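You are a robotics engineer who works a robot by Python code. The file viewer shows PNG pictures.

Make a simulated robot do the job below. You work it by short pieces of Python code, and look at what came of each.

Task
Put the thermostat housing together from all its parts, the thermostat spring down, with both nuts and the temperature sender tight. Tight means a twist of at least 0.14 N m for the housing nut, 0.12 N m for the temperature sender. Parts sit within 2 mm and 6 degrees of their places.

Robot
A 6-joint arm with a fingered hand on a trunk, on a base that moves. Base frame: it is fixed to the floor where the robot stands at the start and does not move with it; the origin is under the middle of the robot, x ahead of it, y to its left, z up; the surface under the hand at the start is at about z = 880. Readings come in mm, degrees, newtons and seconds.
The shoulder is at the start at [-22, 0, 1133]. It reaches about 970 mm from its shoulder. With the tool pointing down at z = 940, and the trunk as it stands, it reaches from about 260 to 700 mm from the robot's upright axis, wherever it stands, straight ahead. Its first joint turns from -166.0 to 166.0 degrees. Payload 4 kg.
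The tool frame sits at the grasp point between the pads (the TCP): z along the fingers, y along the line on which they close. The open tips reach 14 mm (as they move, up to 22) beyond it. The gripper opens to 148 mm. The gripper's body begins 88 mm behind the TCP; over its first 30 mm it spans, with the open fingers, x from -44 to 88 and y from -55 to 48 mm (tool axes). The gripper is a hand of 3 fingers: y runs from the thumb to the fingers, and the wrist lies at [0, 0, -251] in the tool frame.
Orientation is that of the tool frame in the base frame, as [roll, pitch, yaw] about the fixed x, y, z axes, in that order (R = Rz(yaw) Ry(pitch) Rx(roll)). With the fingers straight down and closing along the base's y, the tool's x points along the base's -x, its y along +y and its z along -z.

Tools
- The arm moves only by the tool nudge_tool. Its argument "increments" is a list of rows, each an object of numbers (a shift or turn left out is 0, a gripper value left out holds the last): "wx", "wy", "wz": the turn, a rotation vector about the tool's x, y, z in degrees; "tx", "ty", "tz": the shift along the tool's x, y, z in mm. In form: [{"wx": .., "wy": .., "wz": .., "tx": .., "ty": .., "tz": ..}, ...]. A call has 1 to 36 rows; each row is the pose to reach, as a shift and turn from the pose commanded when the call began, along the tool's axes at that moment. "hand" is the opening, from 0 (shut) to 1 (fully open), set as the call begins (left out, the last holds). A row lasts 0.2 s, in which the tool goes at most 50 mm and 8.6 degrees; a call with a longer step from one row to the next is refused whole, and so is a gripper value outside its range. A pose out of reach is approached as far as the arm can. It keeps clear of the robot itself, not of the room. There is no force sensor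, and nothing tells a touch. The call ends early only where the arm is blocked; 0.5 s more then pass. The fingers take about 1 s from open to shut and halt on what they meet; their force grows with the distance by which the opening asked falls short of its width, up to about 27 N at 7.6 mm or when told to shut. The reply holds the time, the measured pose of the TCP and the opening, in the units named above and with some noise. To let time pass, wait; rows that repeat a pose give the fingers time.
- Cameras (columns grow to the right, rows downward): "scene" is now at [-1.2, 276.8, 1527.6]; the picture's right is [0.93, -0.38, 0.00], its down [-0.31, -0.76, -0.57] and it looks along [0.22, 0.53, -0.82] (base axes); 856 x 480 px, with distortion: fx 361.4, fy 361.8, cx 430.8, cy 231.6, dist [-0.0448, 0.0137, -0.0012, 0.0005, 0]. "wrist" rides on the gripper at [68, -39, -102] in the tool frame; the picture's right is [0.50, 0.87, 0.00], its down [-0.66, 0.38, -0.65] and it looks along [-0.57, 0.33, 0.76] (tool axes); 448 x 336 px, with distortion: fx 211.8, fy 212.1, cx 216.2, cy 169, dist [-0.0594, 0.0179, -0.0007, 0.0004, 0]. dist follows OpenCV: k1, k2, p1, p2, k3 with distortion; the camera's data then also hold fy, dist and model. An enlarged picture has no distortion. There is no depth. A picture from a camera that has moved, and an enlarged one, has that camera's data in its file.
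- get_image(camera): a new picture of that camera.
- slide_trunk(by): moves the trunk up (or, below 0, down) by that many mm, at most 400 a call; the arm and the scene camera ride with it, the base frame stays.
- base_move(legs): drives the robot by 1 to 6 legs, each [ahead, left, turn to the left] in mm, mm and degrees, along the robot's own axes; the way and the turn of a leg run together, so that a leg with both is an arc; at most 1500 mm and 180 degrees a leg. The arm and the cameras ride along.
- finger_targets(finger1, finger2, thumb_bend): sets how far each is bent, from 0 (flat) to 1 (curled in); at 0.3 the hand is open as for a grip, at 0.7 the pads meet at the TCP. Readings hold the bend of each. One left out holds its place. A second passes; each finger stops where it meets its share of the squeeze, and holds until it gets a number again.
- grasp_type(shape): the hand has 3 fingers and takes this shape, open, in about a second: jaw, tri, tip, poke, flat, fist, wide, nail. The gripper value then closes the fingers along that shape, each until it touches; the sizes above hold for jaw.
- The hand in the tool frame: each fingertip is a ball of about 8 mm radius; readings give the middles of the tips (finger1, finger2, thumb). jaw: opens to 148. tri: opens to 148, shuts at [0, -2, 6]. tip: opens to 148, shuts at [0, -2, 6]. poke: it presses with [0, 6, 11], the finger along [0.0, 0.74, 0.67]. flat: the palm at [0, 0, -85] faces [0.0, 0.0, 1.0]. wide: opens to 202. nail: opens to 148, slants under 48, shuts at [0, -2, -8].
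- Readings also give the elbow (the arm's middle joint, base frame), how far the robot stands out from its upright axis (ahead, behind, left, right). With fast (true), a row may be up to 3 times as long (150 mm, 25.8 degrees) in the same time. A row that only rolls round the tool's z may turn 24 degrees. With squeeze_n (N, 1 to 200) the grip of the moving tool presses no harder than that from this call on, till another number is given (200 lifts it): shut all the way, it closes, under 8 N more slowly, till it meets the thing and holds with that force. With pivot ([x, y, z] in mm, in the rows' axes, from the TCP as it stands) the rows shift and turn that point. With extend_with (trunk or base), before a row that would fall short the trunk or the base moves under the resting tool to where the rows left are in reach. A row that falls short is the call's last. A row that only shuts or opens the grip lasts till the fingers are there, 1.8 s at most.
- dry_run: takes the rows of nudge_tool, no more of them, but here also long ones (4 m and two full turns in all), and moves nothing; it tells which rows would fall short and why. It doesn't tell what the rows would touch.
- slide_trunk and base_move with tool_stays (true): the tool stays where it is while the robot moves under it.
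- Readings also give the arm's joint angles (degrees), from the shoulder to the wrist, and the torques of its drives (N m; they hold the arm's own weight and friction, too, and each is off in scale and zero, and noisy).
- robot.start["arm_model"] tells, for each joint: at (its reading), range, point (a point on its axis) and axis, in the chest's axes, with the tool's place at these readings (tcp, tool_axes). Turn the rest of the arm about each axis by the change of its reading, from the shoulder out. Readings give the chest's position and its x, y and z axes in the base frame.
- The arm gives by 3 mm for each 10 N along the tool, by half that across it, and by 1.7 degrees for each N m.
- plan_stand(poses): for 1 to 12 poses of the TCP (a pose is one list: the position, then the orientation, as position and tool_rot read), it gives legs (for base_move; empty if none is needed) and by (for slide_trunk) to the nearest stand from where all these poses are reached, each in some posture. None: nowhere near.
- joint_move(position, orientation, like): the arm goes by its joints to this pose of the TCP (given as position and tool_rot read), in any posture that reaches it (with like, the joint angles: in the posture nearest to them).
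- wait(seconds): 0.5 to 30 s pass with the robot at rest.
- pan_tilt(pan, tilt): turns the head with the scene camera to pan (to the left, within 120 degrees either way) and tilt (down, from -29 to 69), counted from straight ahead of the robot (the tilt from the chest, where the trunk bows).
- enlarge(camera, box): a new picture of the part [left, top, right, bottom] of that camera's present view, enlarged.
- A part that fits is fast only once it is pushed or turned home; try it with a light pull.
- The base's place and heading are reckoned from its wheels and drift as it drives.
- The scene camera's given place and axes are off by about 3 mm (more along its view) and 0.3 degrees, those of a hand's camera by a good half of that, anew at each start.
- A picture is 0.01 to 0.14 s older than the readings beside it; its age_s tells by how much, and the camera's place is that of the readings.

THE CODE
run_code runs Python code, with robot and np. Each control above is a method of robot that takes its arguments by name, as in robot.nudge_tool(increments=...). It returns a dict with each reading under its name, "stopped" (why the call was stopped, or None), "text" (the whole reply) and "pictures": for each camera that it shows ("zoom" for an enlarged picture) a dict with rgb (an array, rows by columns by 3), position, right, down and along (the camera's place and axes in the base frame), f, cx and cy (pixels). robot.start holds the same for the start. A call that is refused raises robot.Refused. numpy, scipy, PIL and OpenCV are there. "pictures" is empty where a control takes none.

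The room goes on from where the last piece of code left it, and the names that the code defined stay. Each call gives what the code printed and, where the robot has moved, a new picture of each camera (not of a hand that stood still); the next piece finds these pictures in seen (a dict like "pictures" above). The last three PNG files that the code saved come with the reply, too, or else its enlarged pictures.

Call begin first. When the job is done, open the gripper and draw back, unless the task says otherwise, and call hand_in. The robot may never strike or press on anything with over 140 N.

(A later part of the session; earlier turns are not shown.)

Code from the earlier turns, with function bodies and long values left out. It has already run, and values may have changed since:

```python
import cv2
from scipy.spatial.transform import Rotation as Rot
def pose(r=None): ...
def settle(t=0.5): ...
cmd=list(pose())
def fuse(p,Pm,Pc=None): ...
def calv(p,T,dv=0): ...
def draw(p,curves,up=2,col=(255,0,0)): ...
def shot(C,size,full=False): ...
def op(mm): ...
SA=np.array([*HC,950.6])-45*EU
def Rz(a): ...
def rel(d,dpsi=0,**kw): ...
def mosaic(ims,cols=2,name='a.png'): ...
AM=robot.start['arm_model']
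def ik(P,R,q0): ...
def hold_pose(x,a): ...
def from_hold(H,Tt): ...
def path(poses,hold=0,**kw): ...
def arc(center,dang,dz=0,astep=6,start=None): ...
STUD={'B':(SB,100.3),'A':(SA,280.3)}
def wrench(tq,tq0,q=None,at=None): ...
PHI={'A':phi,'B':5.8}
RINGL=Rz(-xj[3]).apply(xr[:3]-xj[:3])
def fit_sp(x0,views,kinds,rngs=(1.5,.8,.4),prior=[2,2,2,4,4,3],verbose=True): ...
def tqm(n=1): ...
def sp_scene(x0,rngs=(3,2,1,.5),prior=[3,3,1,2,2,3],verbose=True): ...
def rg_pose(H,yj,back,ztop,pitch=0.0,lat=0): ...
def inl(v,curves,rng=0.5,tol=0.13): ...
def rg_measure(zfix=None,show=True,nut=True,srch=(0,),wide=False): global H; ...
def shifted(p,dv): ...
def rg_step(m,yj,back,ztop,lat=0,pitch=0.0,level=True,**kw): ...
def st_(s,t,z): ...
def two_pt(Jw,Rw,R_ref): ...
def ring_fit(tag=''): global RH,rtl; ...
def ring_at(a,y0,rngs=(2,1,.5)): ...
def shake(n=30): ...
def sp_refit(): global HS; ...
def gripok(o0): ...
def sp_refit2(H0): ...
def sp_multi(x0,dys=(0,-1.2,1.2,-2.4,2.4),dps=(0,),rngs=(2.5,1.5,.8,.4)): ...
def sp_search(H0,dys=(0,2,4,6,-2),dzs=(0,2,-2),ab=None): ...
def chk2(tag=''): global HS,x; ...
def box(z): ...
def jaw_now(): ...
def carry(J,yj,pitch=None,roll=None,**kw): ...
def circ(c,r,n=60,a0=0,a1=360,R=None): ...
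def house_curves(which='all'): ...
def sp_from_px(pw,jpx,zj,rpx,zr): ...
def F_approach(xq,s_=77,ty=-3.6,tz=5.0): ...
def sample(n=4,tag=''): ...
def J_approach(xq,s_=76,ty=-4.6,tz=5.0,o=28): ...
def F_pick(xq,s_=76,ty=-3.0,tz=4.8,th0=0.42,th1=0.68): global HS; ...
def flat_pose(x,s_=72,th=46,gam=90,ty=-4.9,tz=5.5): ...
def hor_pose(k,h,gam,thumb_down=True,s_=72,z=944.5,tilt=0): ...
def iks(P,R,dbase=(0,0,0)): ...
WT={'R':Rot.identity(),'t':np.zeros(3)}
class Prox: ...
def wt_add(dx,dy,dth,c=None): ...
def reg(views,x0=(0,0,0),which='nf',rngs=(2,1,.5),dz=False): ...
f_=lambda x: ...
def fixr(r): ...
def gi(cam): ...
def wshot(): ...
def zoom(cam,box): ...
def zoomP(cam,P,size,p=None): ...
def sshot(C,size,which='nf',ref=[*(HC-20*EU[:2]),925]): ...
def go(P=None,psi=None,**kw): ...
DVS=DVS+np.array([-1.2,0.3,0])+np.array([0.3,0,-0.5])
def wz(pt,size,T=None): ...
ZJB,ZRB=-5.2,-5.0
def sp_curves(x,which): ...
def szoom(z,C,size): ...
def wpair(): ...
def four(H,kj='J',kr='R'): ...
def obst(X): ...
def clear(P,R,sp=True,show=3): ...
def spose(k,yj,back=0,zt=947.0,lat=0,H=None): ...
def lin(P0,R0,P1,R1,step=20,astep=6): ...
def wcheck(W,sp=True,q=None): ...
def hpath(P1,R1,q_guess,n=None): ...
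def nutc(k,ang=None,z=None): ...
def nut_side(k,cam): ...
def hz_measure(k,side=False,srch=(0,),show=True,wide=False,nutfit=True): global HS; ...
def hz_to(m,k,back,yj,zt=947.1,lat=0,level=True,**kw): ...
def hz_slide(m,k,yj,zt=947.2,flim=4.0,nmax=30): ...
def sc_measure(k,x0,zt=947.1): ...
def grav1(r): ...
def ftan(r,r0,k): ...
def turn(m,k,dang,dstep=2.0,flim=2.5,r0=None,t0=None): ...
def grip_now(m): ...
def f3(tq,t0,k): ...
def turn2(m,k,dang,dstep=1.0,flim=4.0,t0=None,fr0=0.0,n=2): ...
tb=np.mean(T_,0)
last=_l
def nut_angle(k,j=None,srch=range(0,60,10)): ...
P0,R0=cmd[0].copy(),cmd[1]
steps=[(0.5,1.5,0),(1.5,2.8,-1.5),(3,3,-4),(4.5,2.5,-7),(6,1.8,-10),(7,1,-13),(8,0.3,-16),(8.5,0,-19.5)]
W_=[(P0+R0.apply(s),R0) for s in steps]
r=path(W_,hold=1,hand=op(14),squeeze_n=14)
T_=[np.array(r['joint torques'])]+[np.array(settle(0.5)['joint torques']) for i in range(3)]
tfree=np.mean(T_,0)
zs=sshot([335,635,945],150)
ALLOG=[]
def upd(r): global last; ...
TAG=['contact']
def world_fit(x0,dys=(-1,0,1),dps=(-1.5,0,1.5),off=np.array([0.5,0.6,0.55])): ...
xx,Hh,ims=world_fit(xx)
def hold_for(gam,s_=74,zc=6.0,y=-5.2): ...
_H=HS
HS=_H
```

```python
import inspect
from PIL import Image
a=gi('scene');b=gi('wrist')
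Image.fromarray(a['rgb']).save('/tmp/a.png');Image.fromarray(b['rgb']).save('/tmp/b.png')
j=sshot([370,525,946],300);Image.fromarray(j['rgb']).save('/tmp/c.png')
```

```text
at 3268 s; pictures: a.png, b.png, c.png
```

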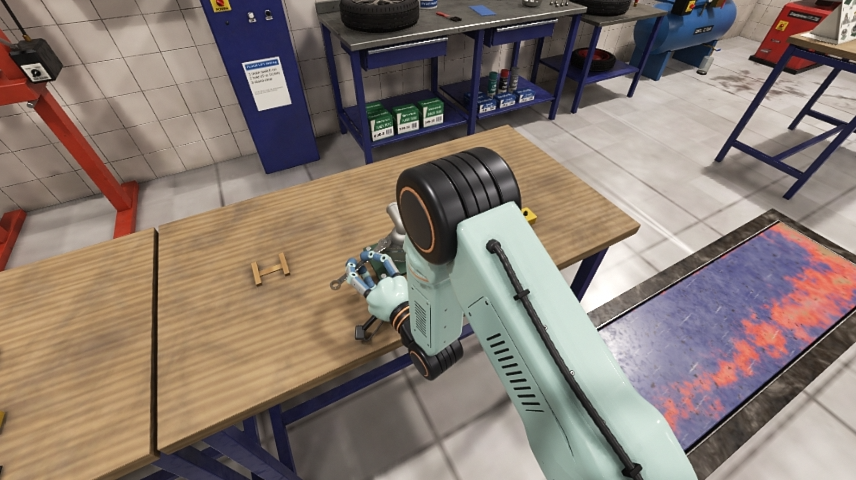

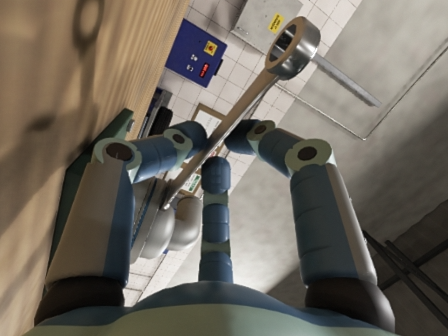

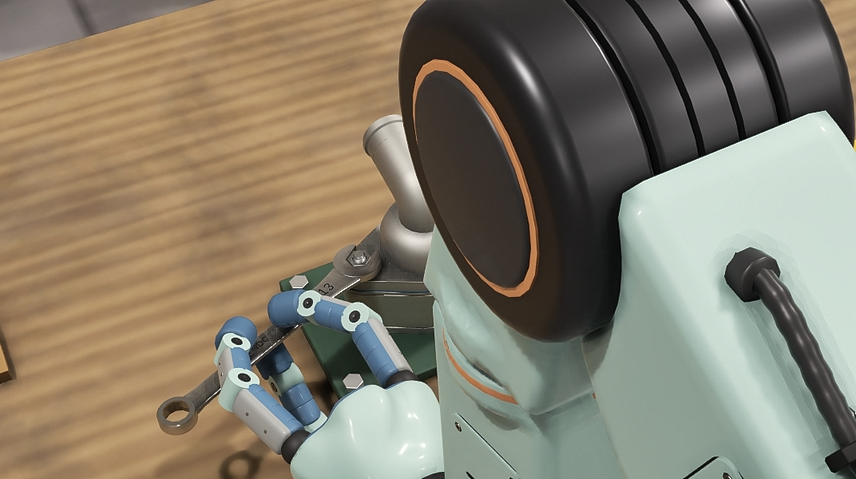

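```python
def spose2(k,yj,back=0,zt=947.1,pitch=0,roll=0,H=None):
    H=H or HS;S=STUD[k][0];Rs=Rz(yj)*Rot.from_euler('y',pitch,degrees=True)*Rot.from_euler('x',roll,degrees=True);R=Rs*H[1].inv();J=np.array([S[0],S[1],zt])+Rz(yj).apply([-back,0,0]);return J-R.apply(H[0]),R
HS0=HS
print(robot.start['arm_model'])
for gam in (75,68,62):
  for pit in (0,6,9):
    HS=hold_for(gam,82,6.0);row=[];q=np.array([-35,30,0,100,-30,-80,0.])
    for h in (156,160,170,180,190,200,210,220,230):
        P_,R_=spose2('A',h-164.6,0,947.3,pit);c=clear(P_,R_,2,1)[0];q,cst=ik(P_,R_,q)
        row.append('%d:%s %s/%s%s'%(h,c[0],c[1],c[2],'' if cst<1e-3 else ' X'))
        if h in (156,220): row.append(str(q.round().astype(int).tolist()))
    print(gam,pit,' | '.join(row))
HS=HS0
```

```text
{'at': [-62.9, 3.89, 0.0, 99.24, -7.01, 76.05, -17.27], 'range': [[-164.0, 164.0], [-84.0, 118.0], [0.0, 0.0], [2.0, 147.0], [-164.0, 164.0], [-115.0, 115.0], [-172.0, 172.0]], 'point': [[30.0, 0.0, -167.5], [30.0, 0.0, 0.0], [33.5, 6.8, 112.1], [58.9, 56.4, 371.0], [111.9, 160.0, 382.9], [216.1, 363.7, 329.5], [224.0, 360.9, 260.0]], 'axis': [[0.0, 0.0, -1.0], [-0.8902, 0.4556, 0.0], [0.0, 0.0, 0.0], [-0.8902, 0.4556, 0.0], [0.4437, 0.8669, -0.2272], [-0.8962, 0.4275, -0.1189], [0.1127, -0.0399, -0.9928]], 'slides': [False, False, False, False, False, False, False], 'tcp': [244.4, 353.7, 80.6], 'tool_axes': [[-0.9832, 0.1401, -0.1172], [0.1438, 0.9893, -0.0234], [0.1127, -0.0399, -0.9928]]}
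75 0 156:-0.9 sp35/house | [19, 54, 0, 111, -69, -89, 9] | 160:0.9 sp35/house | 170:5.6 sp35/house | 180:9.9 sp35/house | 190:13.0 cam/bench | 200:4.4 box/rack | 210:-20.0 wrist/rack | 220:-16.5 box/rack X | [21, 91, 0, 12, -107, -130, 63] | 230:-0.4 cam/rack X
75 6 156:1.9 sp35/house | [19, 51, 0, 112, -70, -85, 16] | 160:3.3 sp35/house | 170:7.3 sp35/house | 180:11.2 sp35/house | 190:14.4 sp35/house | 200:14.5 sp35/house | 210:-0.5 box/rack | 220:1.7 box/rack X | [21, 90, 0, 12, -109, -129, 67] | 230:14.5 sp35/house X
75 9 156:2.7 sp35/dome | [19, 49, 0, 112, -70, -84, 20] | 160:4.6 sp35/house | 170:8.2 sp35/house | 180:11.9 sp35/house | 190:15.0 sp35/house | 200:15.1 sp35/house | 210:8.8 box/rack | 220:11.2 box/rack X | [21, 89, 0, 12, -110, -129, 70] | 230:15.1 sp35/house X
68 0 156:-0.9 sp35/house | [17, 53, 0, 116, -60, -90, 5] | 160:0.9 sp35/house | 170:5.6 sp35/house | 180:9.9 sp35/house | 190:13.0 cam/bench | 200:13.0 cam/bench | 210:-4.1 box/rack | 220:-21.0 box/rack X | [22, 92, 0, 12, -104, -126, 64] | 230:-4.8 box/rack X
68 6 156:1.9 sp35/house | [17, 49, 0, 118, -61, -85, 12] | 160:3.3 sp35/house | 170:7.3 sp35/house | 180:11.2 sp35/house | 190:14.4 sp35/house | 200:14.5 sp35/house | 210:11.6 box/rack | 220:0.6 box/rack X | [22, 90, 0, 12, -107, -126, 68] | 230:12.2 box/rack X
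68 9 156:2.7 sp35/dome | [17, 47, 0, 118, -62, -83, 15] | 160:4.6 sp35/house | 170:8.2 sp35/house | 180:11.9 sp35/house | 190:15.0 sp35/house | 200:15.1 sp35/house | 210:15.1 sp35/house | 220:11.4 box/rack X | [22, 89, 0, 12, -108, -125, 71] | 230:15.1 sp35/house X
62 0 156:-0.9 sp35/house | [15, 52, 0, 120, -52, -91, 2] | 160:0.9 sp35/house | 170:5.6 sp35/house | 180:9.9 sp35/house | 190:13.0 cam/bench | 200:13.0 cam/bench | 210:8.8 box/rack | 220:-16.9 box/rack | [23, 88, 0, 22, -105, -122, 58] | 230:-17.6 box/rack X
62 6 156:1.9 sp35/house | [15, 48, 0, 122, -53, -85, 8] | 160:3.3 sp35/house | 170:7.3 sp35/house | 180:11.2 sp35/house | 190:14.4 sp35/house | 200:14.5 sp35/house | 210:14.5 sp35/house | 220:4.6 box/rack | [23, 82, 0, 30, -110, -119, 59] | 230:4.7 box/rack X
62 9 156:2.7 sp35/dome | [15, 46, 0, 122, -53, -82, 12] | 160:4.6 sp35/house | 170:8.2 sp35/house | 180:11.9 sp35/house | 190:15.0 sp35/house | 200:15.1 sp35/house | 210:15.1 sp35/house | 220:15.1 sp35/house | [23, 80, 0, 32, -112, -118, 60] | 230:15.1 sp35/house X
at 3268 s; pictures: none, as the robot has not moved
```

```python
print(WT,DVS,a['position'],gi('scene')['position'])
```

```text
{'R': Rotation.from_matrix(array([[ 1.  ,  0.01,  0.  ],
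                            [-0.01,  1.  , -0.  ],
                            [-0.  ,  0.  ,  1.  ]])), 't': array([-7.48, -0.07,  0.  ])} [-2.76 -2.52 -2.4 ] [-199.1   642.09 1541.2 ] [-199.1   642.09 1541.2 ]
at 3268 s; pictures: none, as the robot has not moved
```

```python
def elbow_wrist(q):
    out=[]
    for i0 in (3,5):
        P=np.array(AM['point'][i0],float)
        for i in range(i0-1,-1,-1):
            if i==2: continue
            D=Rot.from_rotvec(np.array(AM['axis'][i])/np.linalg.norm(AM['axis'][i])*(q[i]-AM['at'][i]),degrees=True);p=np.array(AM['point'][i]);P=p+D.apply(P-p)
        out.append(np.array(last['chest position'])+Rot.from_matrix(np.array(last['chest axes']).T).apply(P))
    return out
def segd(a0,a1,b0,b1):
    t=np.linspace(0,1,40)[:,None];A=a0+(a1-a0)*t;B=b0+(b1-b0)*t;return np.min(np.linalg.norm(A[:,None]-B[None],axis=2))
cam0=np.array([-199.1,642.1,1541.2])
HS=hold_for(68,82,6.0)
for d in ([0,0],[50,0],[100,0],[50,-100],[100,-100],[0,-200],[50,-200],[100,-200],[50,-300],[0,-300]):
    d=np.r_[d,0.];row=[];q=np.array([15,46,0,122,-53,-82,12.])
    for h in (158,175,190,205,220,230):
        P_,R_=spose2('A',h-164.6,0,947.3,8);q,cst=ik(P_-d,R_,q);E,Wr=elbow_wrist(q);sh=np.array(last['chest position'])+[30,0,0]
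        vis=min(segd(E+d,Wr+d,cam0+d,np.array([*SA[:2],946])),segd(E+d,sh+d,cam0+d,np.array([*SA[:2],946])))
        row.append('%d:%s%s v%d'%(h,q[[0,1,3,4,5,6]].round().astype(int).tolist(),'' if cst<1e-3 else 'X',vis))
    print(d[:2],' '.join(row))
HS=HS0
```

```text
[0. 0.] 158:[18, 48, 117, -64, -83, 15] v200 175:[23, 52, 101, -87, -87, 26] v225 190:[25, 59, 83, -102, -95, 37] v237 205:[24, 68, 59, -111, -107, 47] v242 220:[22, 89, 12, -108, -125, 70]X v255 230:[21, 88, 12, -112, -130, 67]X v246
[50.  0.] 158:[20, 47, 125, -66, -87, 9] v203 175:[26, 50, 111, -89, -88, 20] v226 190:[27, 55, 94, -104, -94, 29] v234 205:[26, 62, 74, -115, -105, 38] v236 220:[24, 73, 47, -120, -120, 48] v233 230:[22, 89, 12, -114, -134, 65]X v235
[100.   0.] 158:[23, 46, 133, -69, -90, 2] v206 175:[28, 48, 119, -91, -89, 13] v227 190:[29, 52, 104, -107, -94, 23] v233 205:[28, 58, 87, -118, -103, 30] v232 220:[25, 66, 66, -126, -115, 37] v225 230:[23, 73, 49, -129, -125, 42] v218
[  50. -100.] 158:[5, 46, 129, -51, -87, 5] v180 175:[13, 48, 117, -77, -85, 15] v217 190:[17, 52, 103, -95, -89, 25] v232 205:[17, 58, 85, -109, -97, 35] v239 220:[15, 67, 62, -117, -110, 44] v239 230:[14, 76, 40, -119, -121, 53] v237
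[ 100. -100.] 158:[6, 46, 137, -52, -92, -1] v181 175:[15, 46, 126, -78, -87, 8] v219 190:[18, 49, 112, -96, -89, 18] v233 205:[18, 54, 96, -111, -96, 27] v237 220:[17, 61, 77, -121, -106, 35] v234 230:[15, 67, 62, -126, -115, 40] v229
[   0. -200.] 158:[-9, 47, 119, -37, -79, 9] v149 175:[0, 49, 110, -65, -79, 19] v199 190:[5, 54, 96, -85, -83, 30] v224 205:[6, 61, 77, -100, -92, 41] v239 220:[6, 72, 49, -109, -106, 54] v249 230:[5, 89, 12, -106, -119, 72]X v265
[  50. -200.] 158:[-11, 46, 128, -35, -85, 5] v144 175:[0, 47, 119, -63, -82, 12] v199 190:[5, 50, 107, -84, -84, 23] v223 205:[7, 56, 90, -101, -91, 33] v236 220:[7, 64, 68, -112, -102, 43] v241 230:[6, 72, 49, -116, -113, 51] v243
[ 100. -200.] 158:[-12, 46, 136, -34, -92, 0] v138 175:[0, 46, 128, -63, -86, 5] v199 190:[6, 48, 116, -84, -85, 15] v224 205:[8, 52, 101, -101, -90, 26] v235 220:[7, 58, 83, -114, -99, 35] v238 230:[6, 64, 68, -120, -108, 41] v236
[  50. -300.] 158:[-25, 47, 122, -21, -80, 5] v111 175:[-14, 48, 117, -50, -78, 12] v171 190:[-7, 50, 106, -73, -79, 22] v207 205:[-3, 55, 91, -92, -85, 34] v228 220:[-2, 63, 69, -105, -96, 45] v240 230:[-3, 72, 50, -110, -106, 54] v246
[   0. -300.] 158:[-22, 49, 114, -25, -74, 8] v121 175:[-12, 50, 107, -53, -74, 18] v175 190:[-6, 54, 95, -76, -78, 29] v209 205:[-3, 60, 77, -93, -86, 42] v231 220:[-2, 71, 50, -104, -99, 56] v249 230:[-2, 89, 12, -104, -111, 75]X v272
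at 3268 s; pictures: none, as the robot has not moved
```

```python
print(ZJB,ZRB,cmd[0],pose()[0])
zt_=cmd[1].apply([0,0,1]);zt_[2]=0
rel(-1.2*zt_,hold=2,quiet=True)
xx,Hh,ims=world_fit(xx);mosaic(ims)
```

```text
-5.2 -5.0 [310.56 633.41 951.62] [311.05 634.53 952.5 ]
(28, 46, 26) [362.4  568.78 947.32] [ -0.2  -0.2 -38.9] handle at x=0: s 81.4 [ 0.  -5.4  6.9] jaw [-78.7  -2.   27.6] [[12.6, 6.0, 6.1], [-13.1, 8.2, 6.4], [-0.9, -14.7, 5.9]] 13.9
at 3269 s; pictures: scene, wrist, a.png
```

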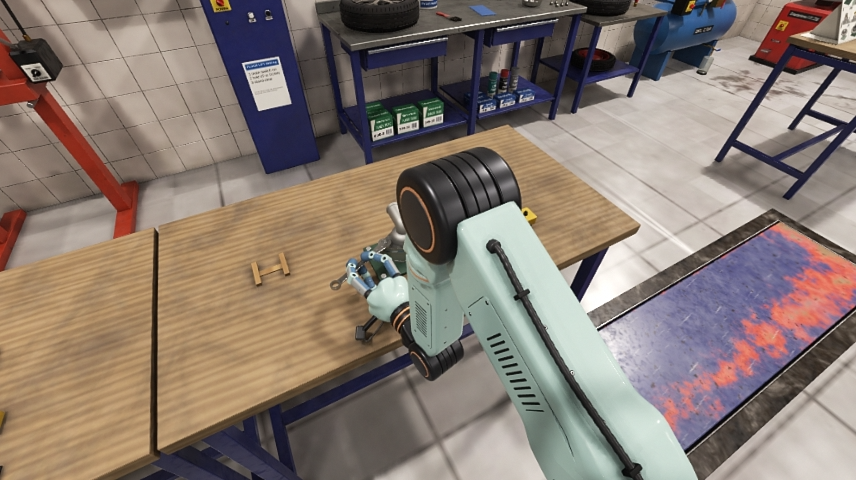

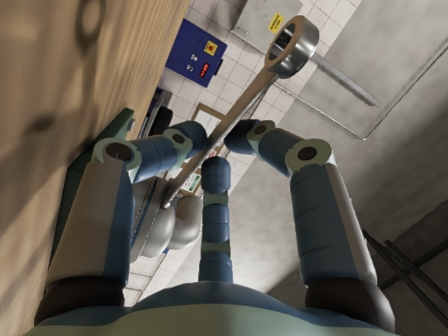

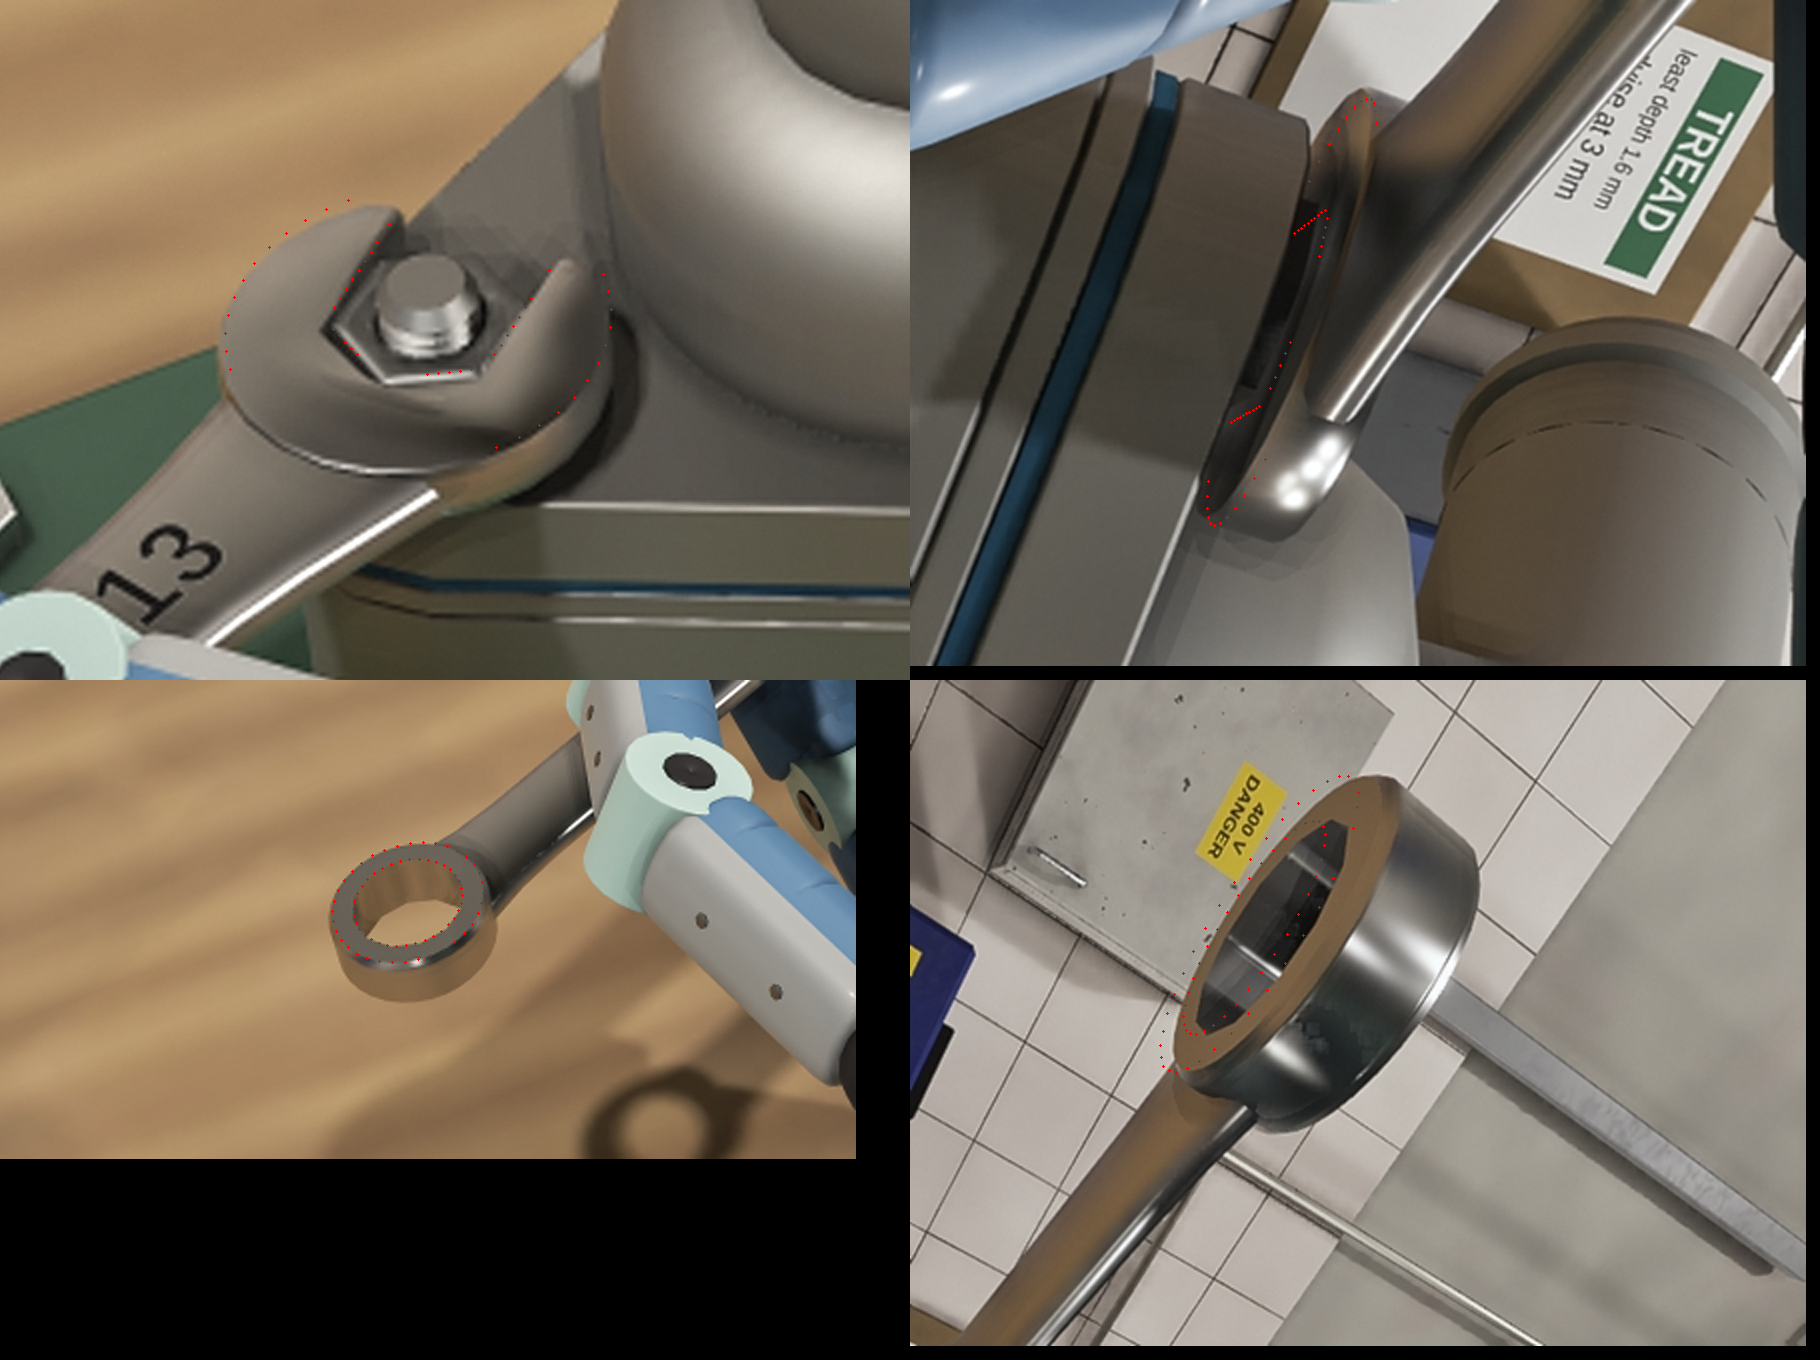

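```python
tq_open=tqm(3)
rel([0,0,-0.8],hold=1,quiet=True)
rel([0,0,-1.0],hold=5,quiet=True,hand=0.0,squeeze_n=14)
print(last['fingertips'],last['opening'],wrench(tqm(3),tq_open).round(1))
xx,Hh,ims=world_fit(xx);mosaic(ims)
```

```text
[[5.0, 1.0, 5.1], [-5.9, 2.0, 4.8], [-0.4, -12.8, 4.6]] 7.3 [-1.1 -0.1  0. ]
(29, 15, 60) [362.36 569.07 946.63] [ -0.   -1.1 -38.6] handle at x=0: s 81.1 [ 0.  -5.5  5.7] jaw [-78.2  -1.3  26.8] [[4.0, 0.5, 4.4], [-4.2, 0.7, 3.6], [0.6, -11.2, 3.3]] 7.7
at 3273 s; pictures: scene, wrist, a.png
```

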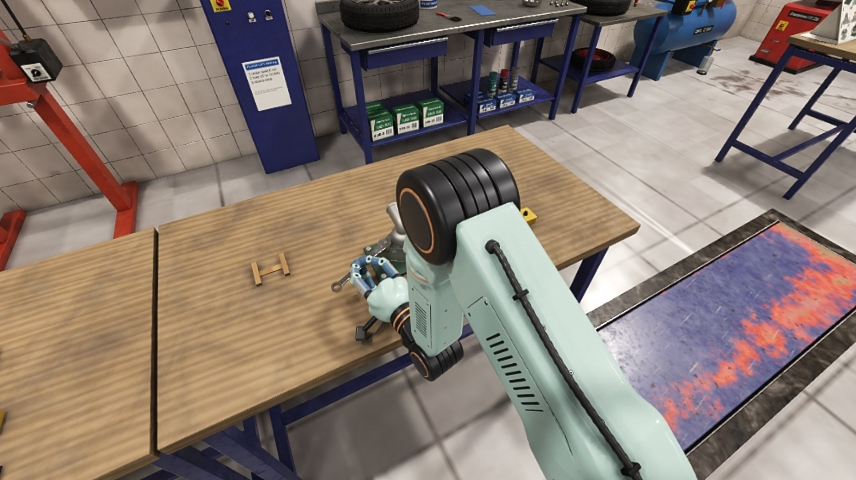

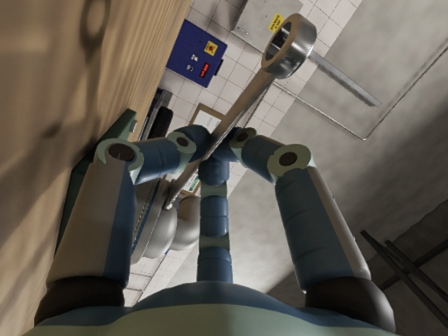

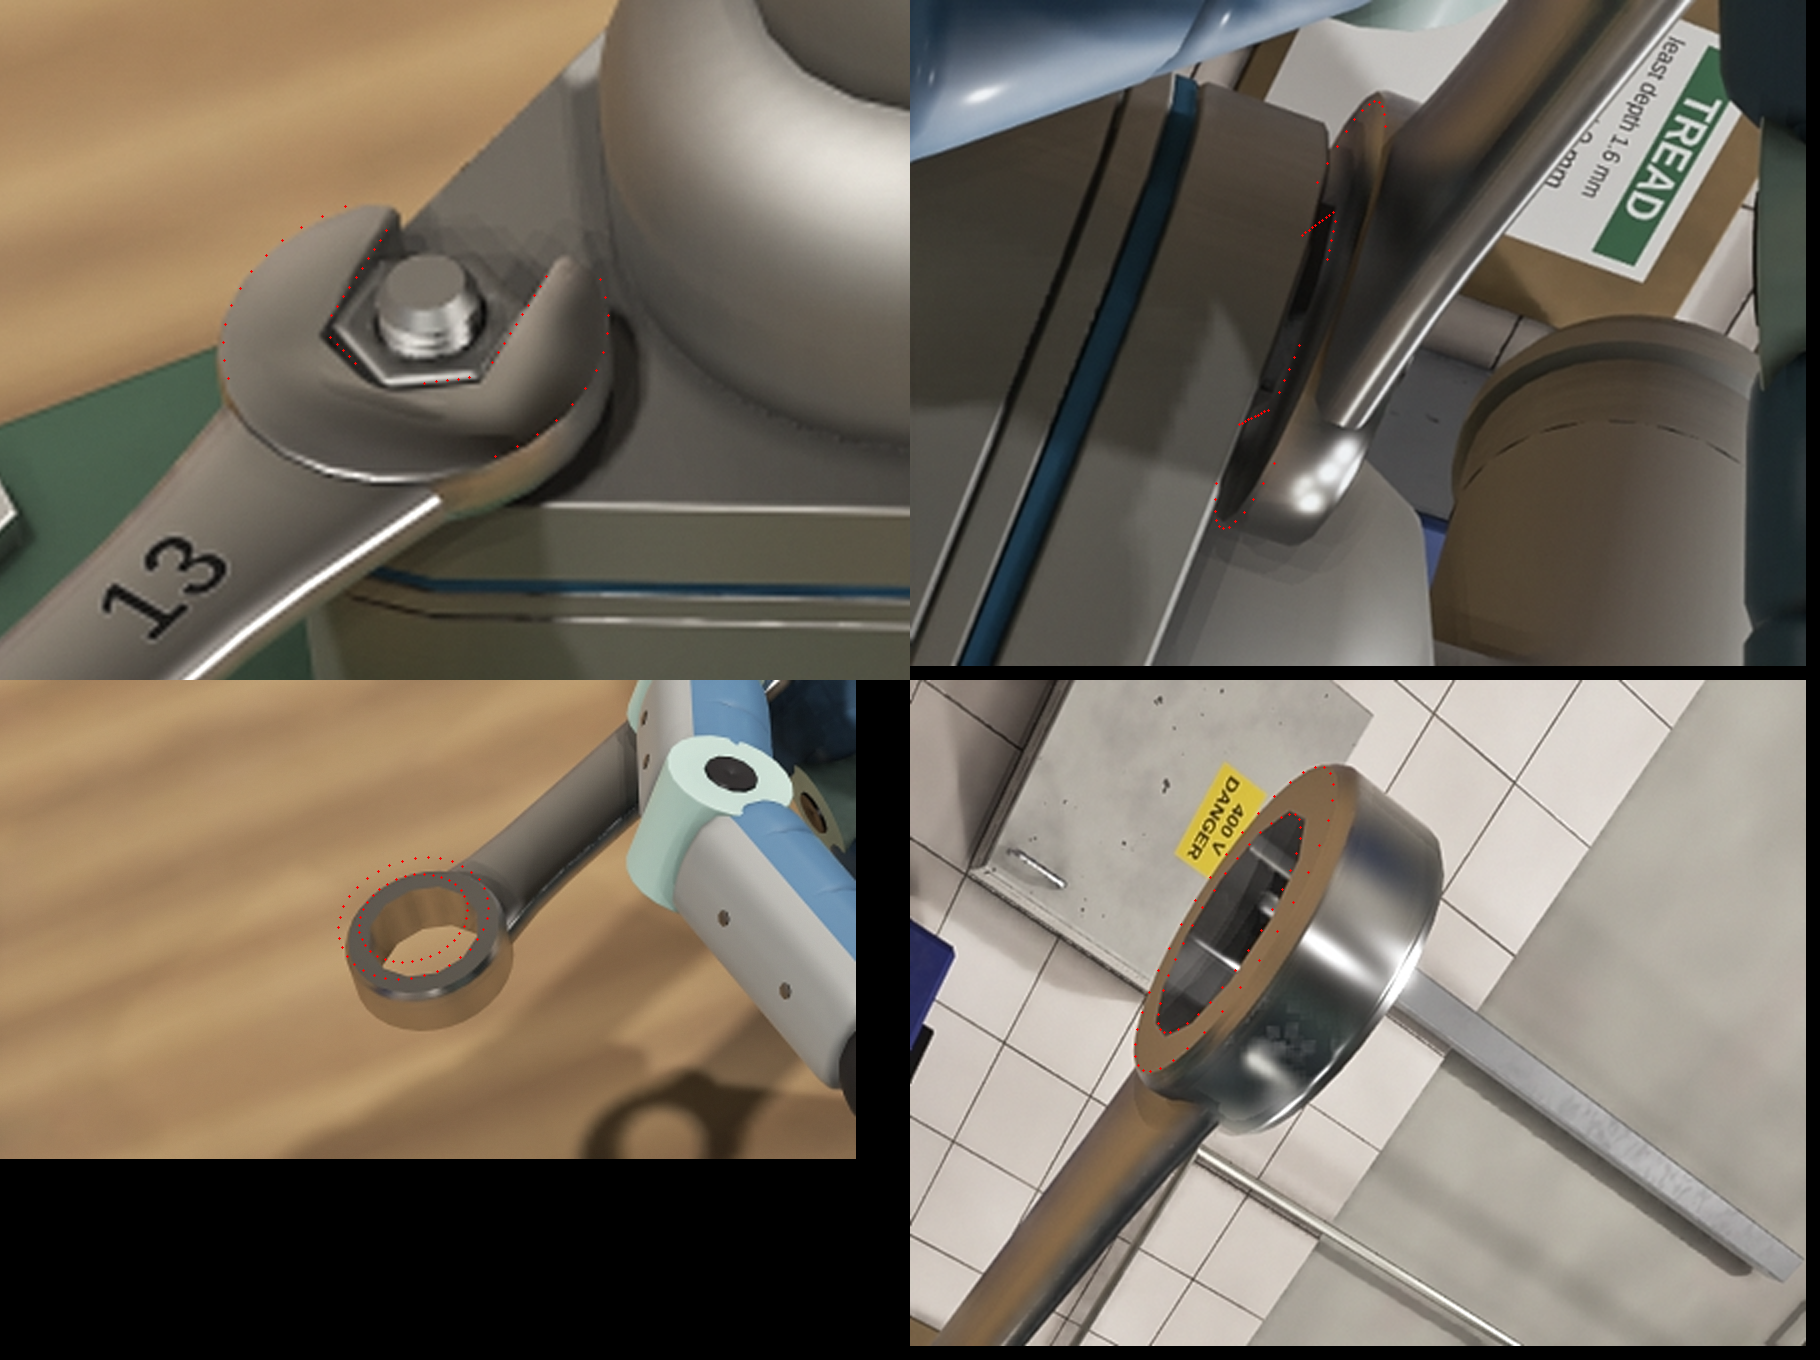

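```python
HS=Hh;k='B';S=STUD[k][0]
path(arc(S,-3.0,astep=1.5),hold=3)
print(wrench(tqm(3),tq_open).round(1),last['fingertips'],last['opening'])
m=hz_measure('B');mosaic(m['ims'])
```

```text
[ 0.3 -0.2  0. ] [[4.3, -0.2, 4.0], [-4.4, 0.9, 3.4], [0.1, -8.6, 3.0]] 6.9
jaw [  0.34  -0.12 946.68] rpy [ -1.7  -0.3 -41.2] | nut 48.2 | sc 23 24 59 (18, 17) off [ 0.2 -1.1  0.6] | tool jaw [-78.2  -1.2  26.8] grip [-8.6 -4.8  8.4] 6.9
at 3275 s; pictures: scene, wrist, a.png
```

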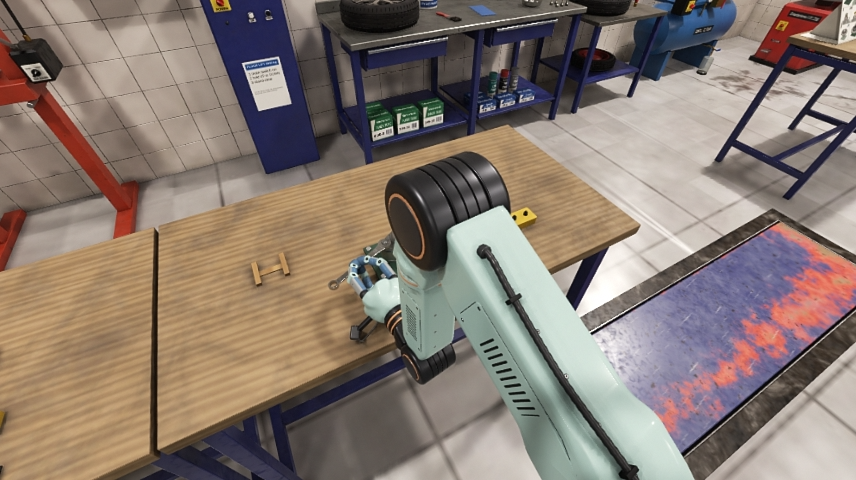

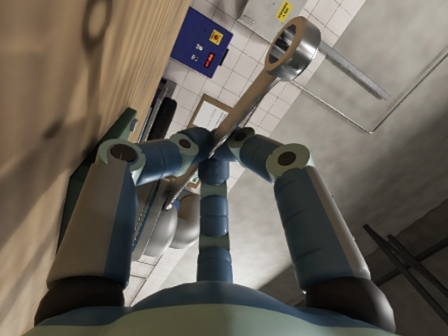

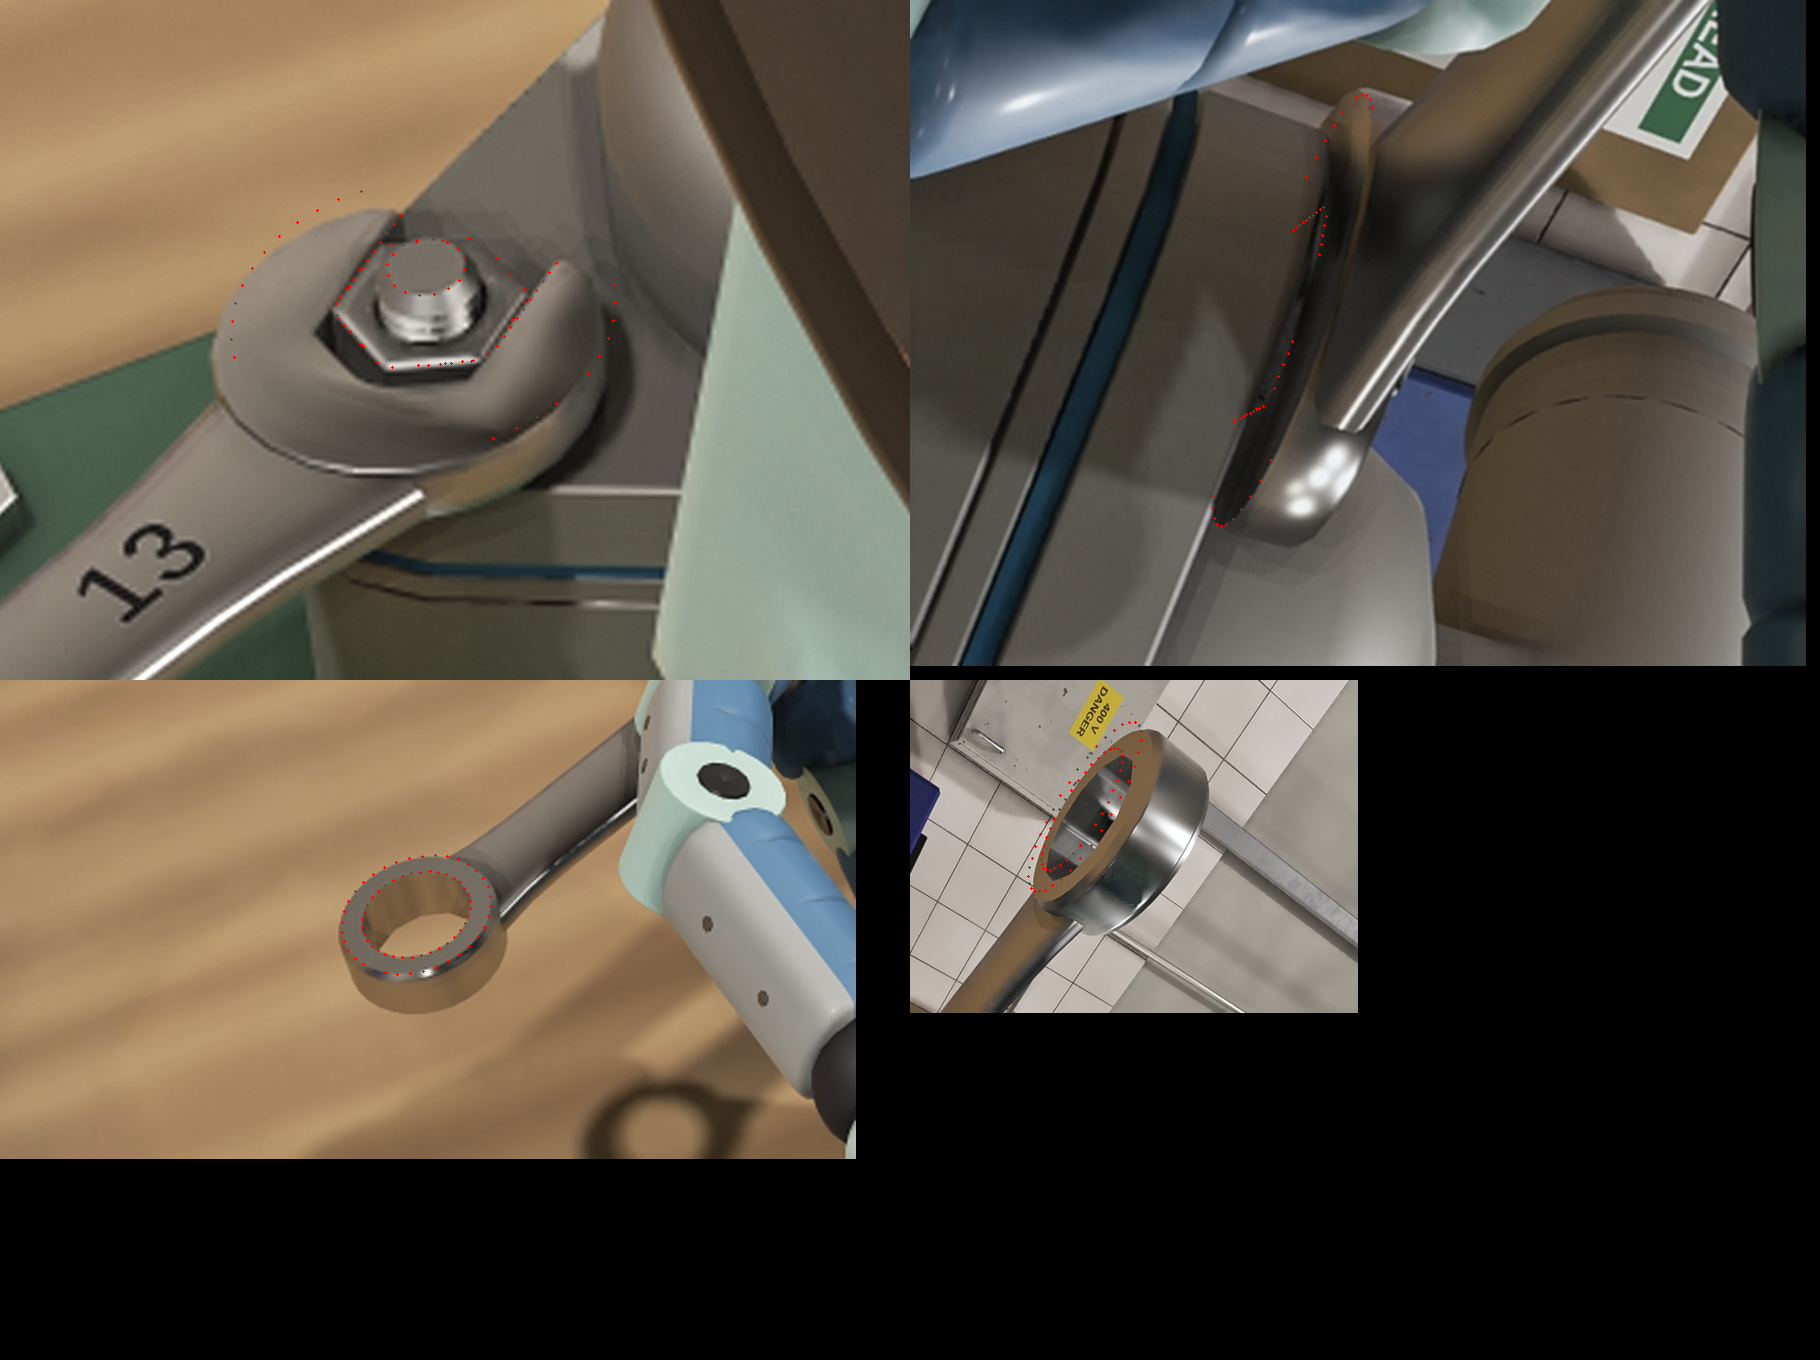

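```python
yj=-41.5;t0=tqm(3)
rel([0,0,0.8],quiet=True,hold=2)
for d in (2,2,2,3,3,4,6):
    rel(Rz(yj).apply([-d,0,0]),quiet=True,hold=2,step=1.5);F=Rz(-yj).apply(wrench(last['joint torques'],t0));print(d,F.round(1),last['fingertips'],last['opening'])
    if np.linalg.norm(F[:2])>4: break
m=hz_measure('B',wide=True);mosaic(m['ims'])
```

```text
2 [-1.1  0.2  0. ] [[4.3, -0.2, 4.0], [-3.6, 0.4, 3.1], [0.1, -8.6, 3.0]] 6.9
2 [-0.5  0.1  0.1] [[4.3, -0.2, 4.0], [-3.6, 0.4, 3.1], [0.1, -8.6, 3.0]] 6.9
2 [-1.1 -0.3  0.2] [[4.3, -0.2, 4.0], [-4.5, 0.8, 3.7], [0.1, -8.6, 3.0]] 6.9
3 [-0.4  0.3  0.3] [[4.3, -0.2, 4.0], [-3.6, -0.4, 2.7], [0.1, -8.6, 3.0]] 6.9
3 [-1.  -0.2  0.1] [[4.3, -0.2, 4.0], [-3.6, -0.4, 2.7], [0.1, -8.6, 3.0]] 6.9
4 [-0.7 -0.5  0.1] [[4.3, -0.2, 4.0], [-4.3, 0.4, 2.6], [0.1, -8.6, 3.0]] 6.9
6 [-0.6 -0.1 -0.1] [[4.3, -0.2, 4.0], [-4.3, 0.4, 2.6], [0.1, -8.6, 3.0]] 6.9
jaw [-21.75   0.86 946.6 ] rpy [ -3.6   1.  -40.6] | nut 48.2 | sc 2 41 64 (36, 19) off [ 0.  -1.6  1.4] | tool jaw [-77.8  -2.1  26.7] grip [-8.2 -4.9  8.6] 6.9
at 3283 s; pictures: scene, wrist, a.png
```

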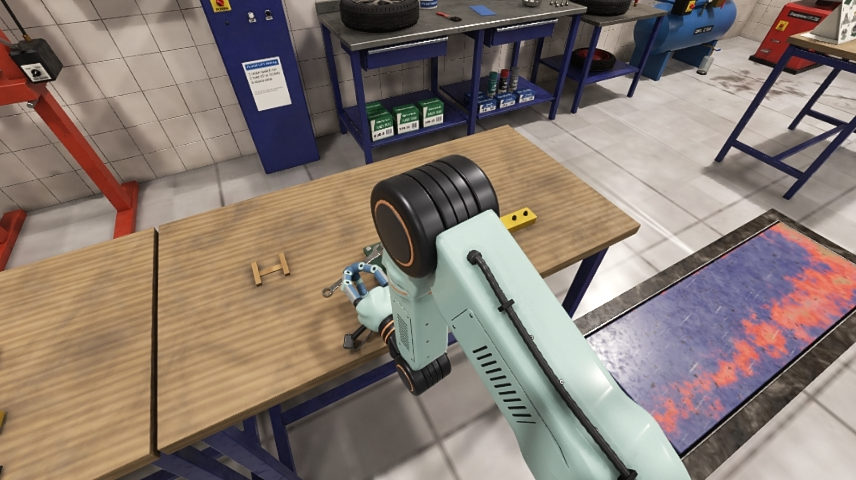

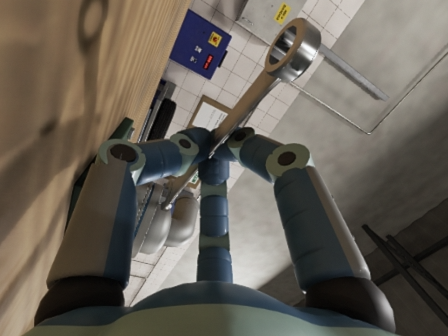

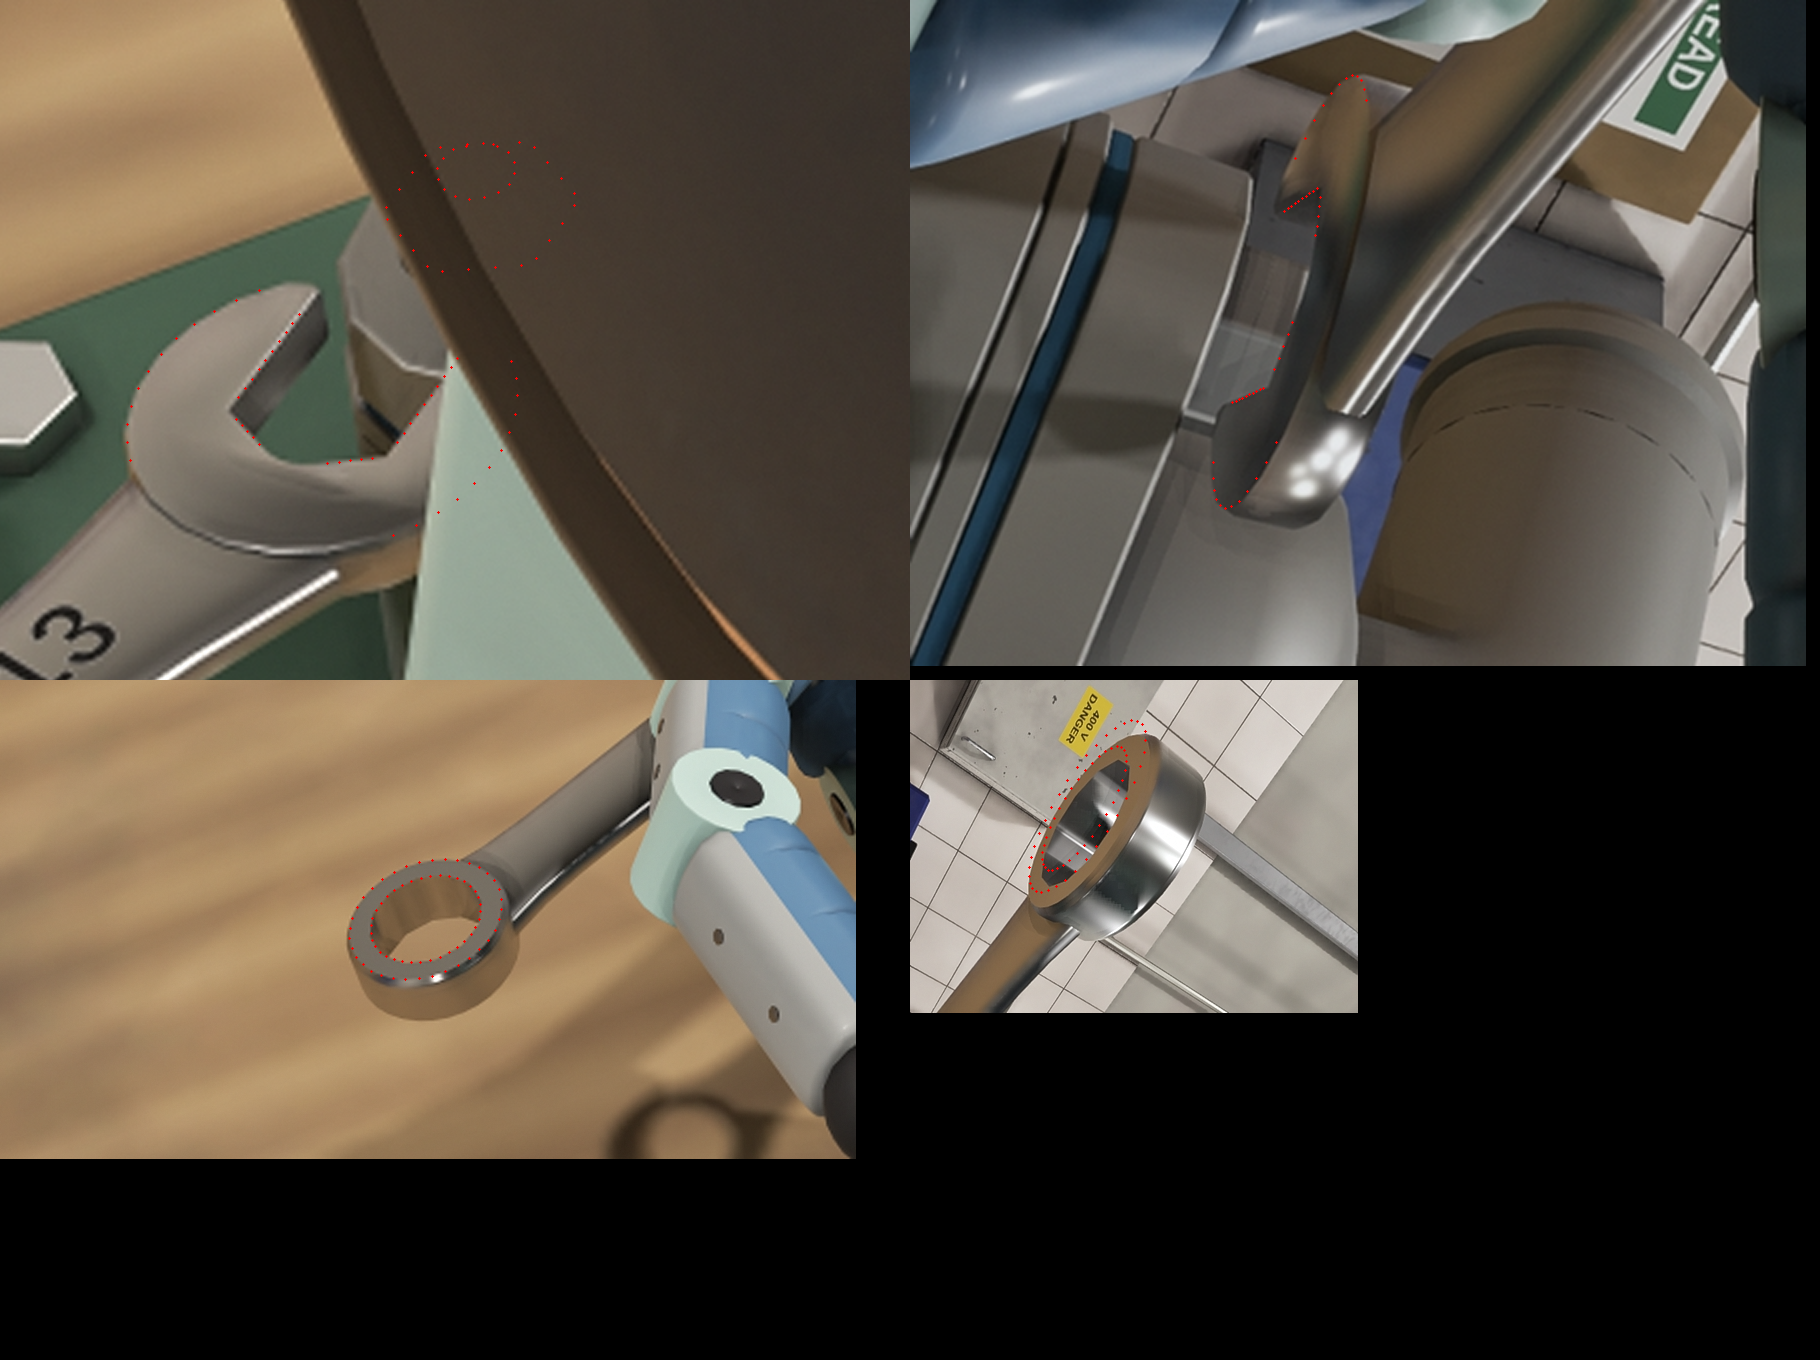

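```python
def hold_fit(H0,dys=(-2,-1,0,1,2),dps=(-1.5,0,1.5)):
    """spanner pose in the hand, wrist camera only"""
    a=shot(from_hold(H0,cmd)[:3],44);x0=from_hold(H0,a['T']);R0_=Rot.from_rotvec(x0[3:],degrees=True);b=calv(zoomP('wrist',x0[:3]+R0_.apply(RINGL),46,a['full']),a['T']);best=None
    G=x0[:3]+R0_.apply(Rz(-15.4).apply([-81,0,0]))
    for dy in dys:
        for dp in dps:
            D=R0_*Rz(dy)*Rot.from_euler('y',dp,degrees=True)*R0_.inv();x1=np.r_[G+D.apply(x0[:3]-G),(D*R0_).as_rotvec(degrees=True)]
            xw=fit_sp(x1,[a,b],'JR',rngs=(1.4,.7,.4),prior=[1,1,1,3,3,3],verbose=False);nw=(inl(a,sp_curves(xw,'J')),inl(b,sp_curves(xw,'R'),.6,.2))
            if best is None or sum(nw)>sum(best[0]): best=(nw,xw)
    xw=best[1];H=hold_pose(xw,a);e=H[1].apply(Rz(-15.4).apply([-1,0,0]));C0=H[0]+H[1].apply([0,0,-1.5]);s_=-C0[0]/e[0]
    print(best[0],'rpy',Rot.from_rotvec(xw[3:],degrees=True).as_euler('xyz',degrees=True).round(1),'s',round(s_,1),(C0+e*s_).round(1),'gamma',round(np.degrees(np.arctan2(e[0],-e[2])),1),'jaw',H[0].round(1),'up',H[1].apply([0,0,1]).round(3),last['opening'])
    return H,[draw(a,sp_curves(xw,'J')),draw(b,sp_curves(xw,'R'))]
H,ims=hold_fit(HS);mosaic(ims)
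Pa=cmd[0]+Rz(-41.5).apply([-14,0,0])+[-15,0,12];Ra=cmd[1]
Pb,Rb=spose2('A',158-164.6,62,962,0,H=hold_for(75,81.5,6))
Pm=np.array([236,590,Pb[2]]);Rm=Rz(14)*Ra
W=lin(*cmd,Pa,Ra,step=8)+lin(Pa,Ra,Pm,Rm,step=15,astep=4)+lin(Pm,Rm,Pb,Rb,step=15,astep=4)
print(Pa,Pb,Rb.as_euler('xyz',degrees=True));wcheck(W[2:])
```

```text
(37, 62) rpy [ -4.    1.1 -40.9] s 81.1 [ 0.  -4.9  5. ] gamma 74.4 jaw [-78.1  -2.   26.9] up [0.04 1.   0.08] 6.9
[270.9  659.51 962.62] [237.75 513.34 965.7 ] [ 90.   0. 143.]
worst (15.1, 'sp0', 'house', [277.0, 657.0, 960.0]) q min [ -21.   49.    0.  121.  -74. -102.   -6.] max [ 21.  51.   0. 136.   3. -92.   3.] min TCP x 236.0
at 3283 s; pictures: a.png
```

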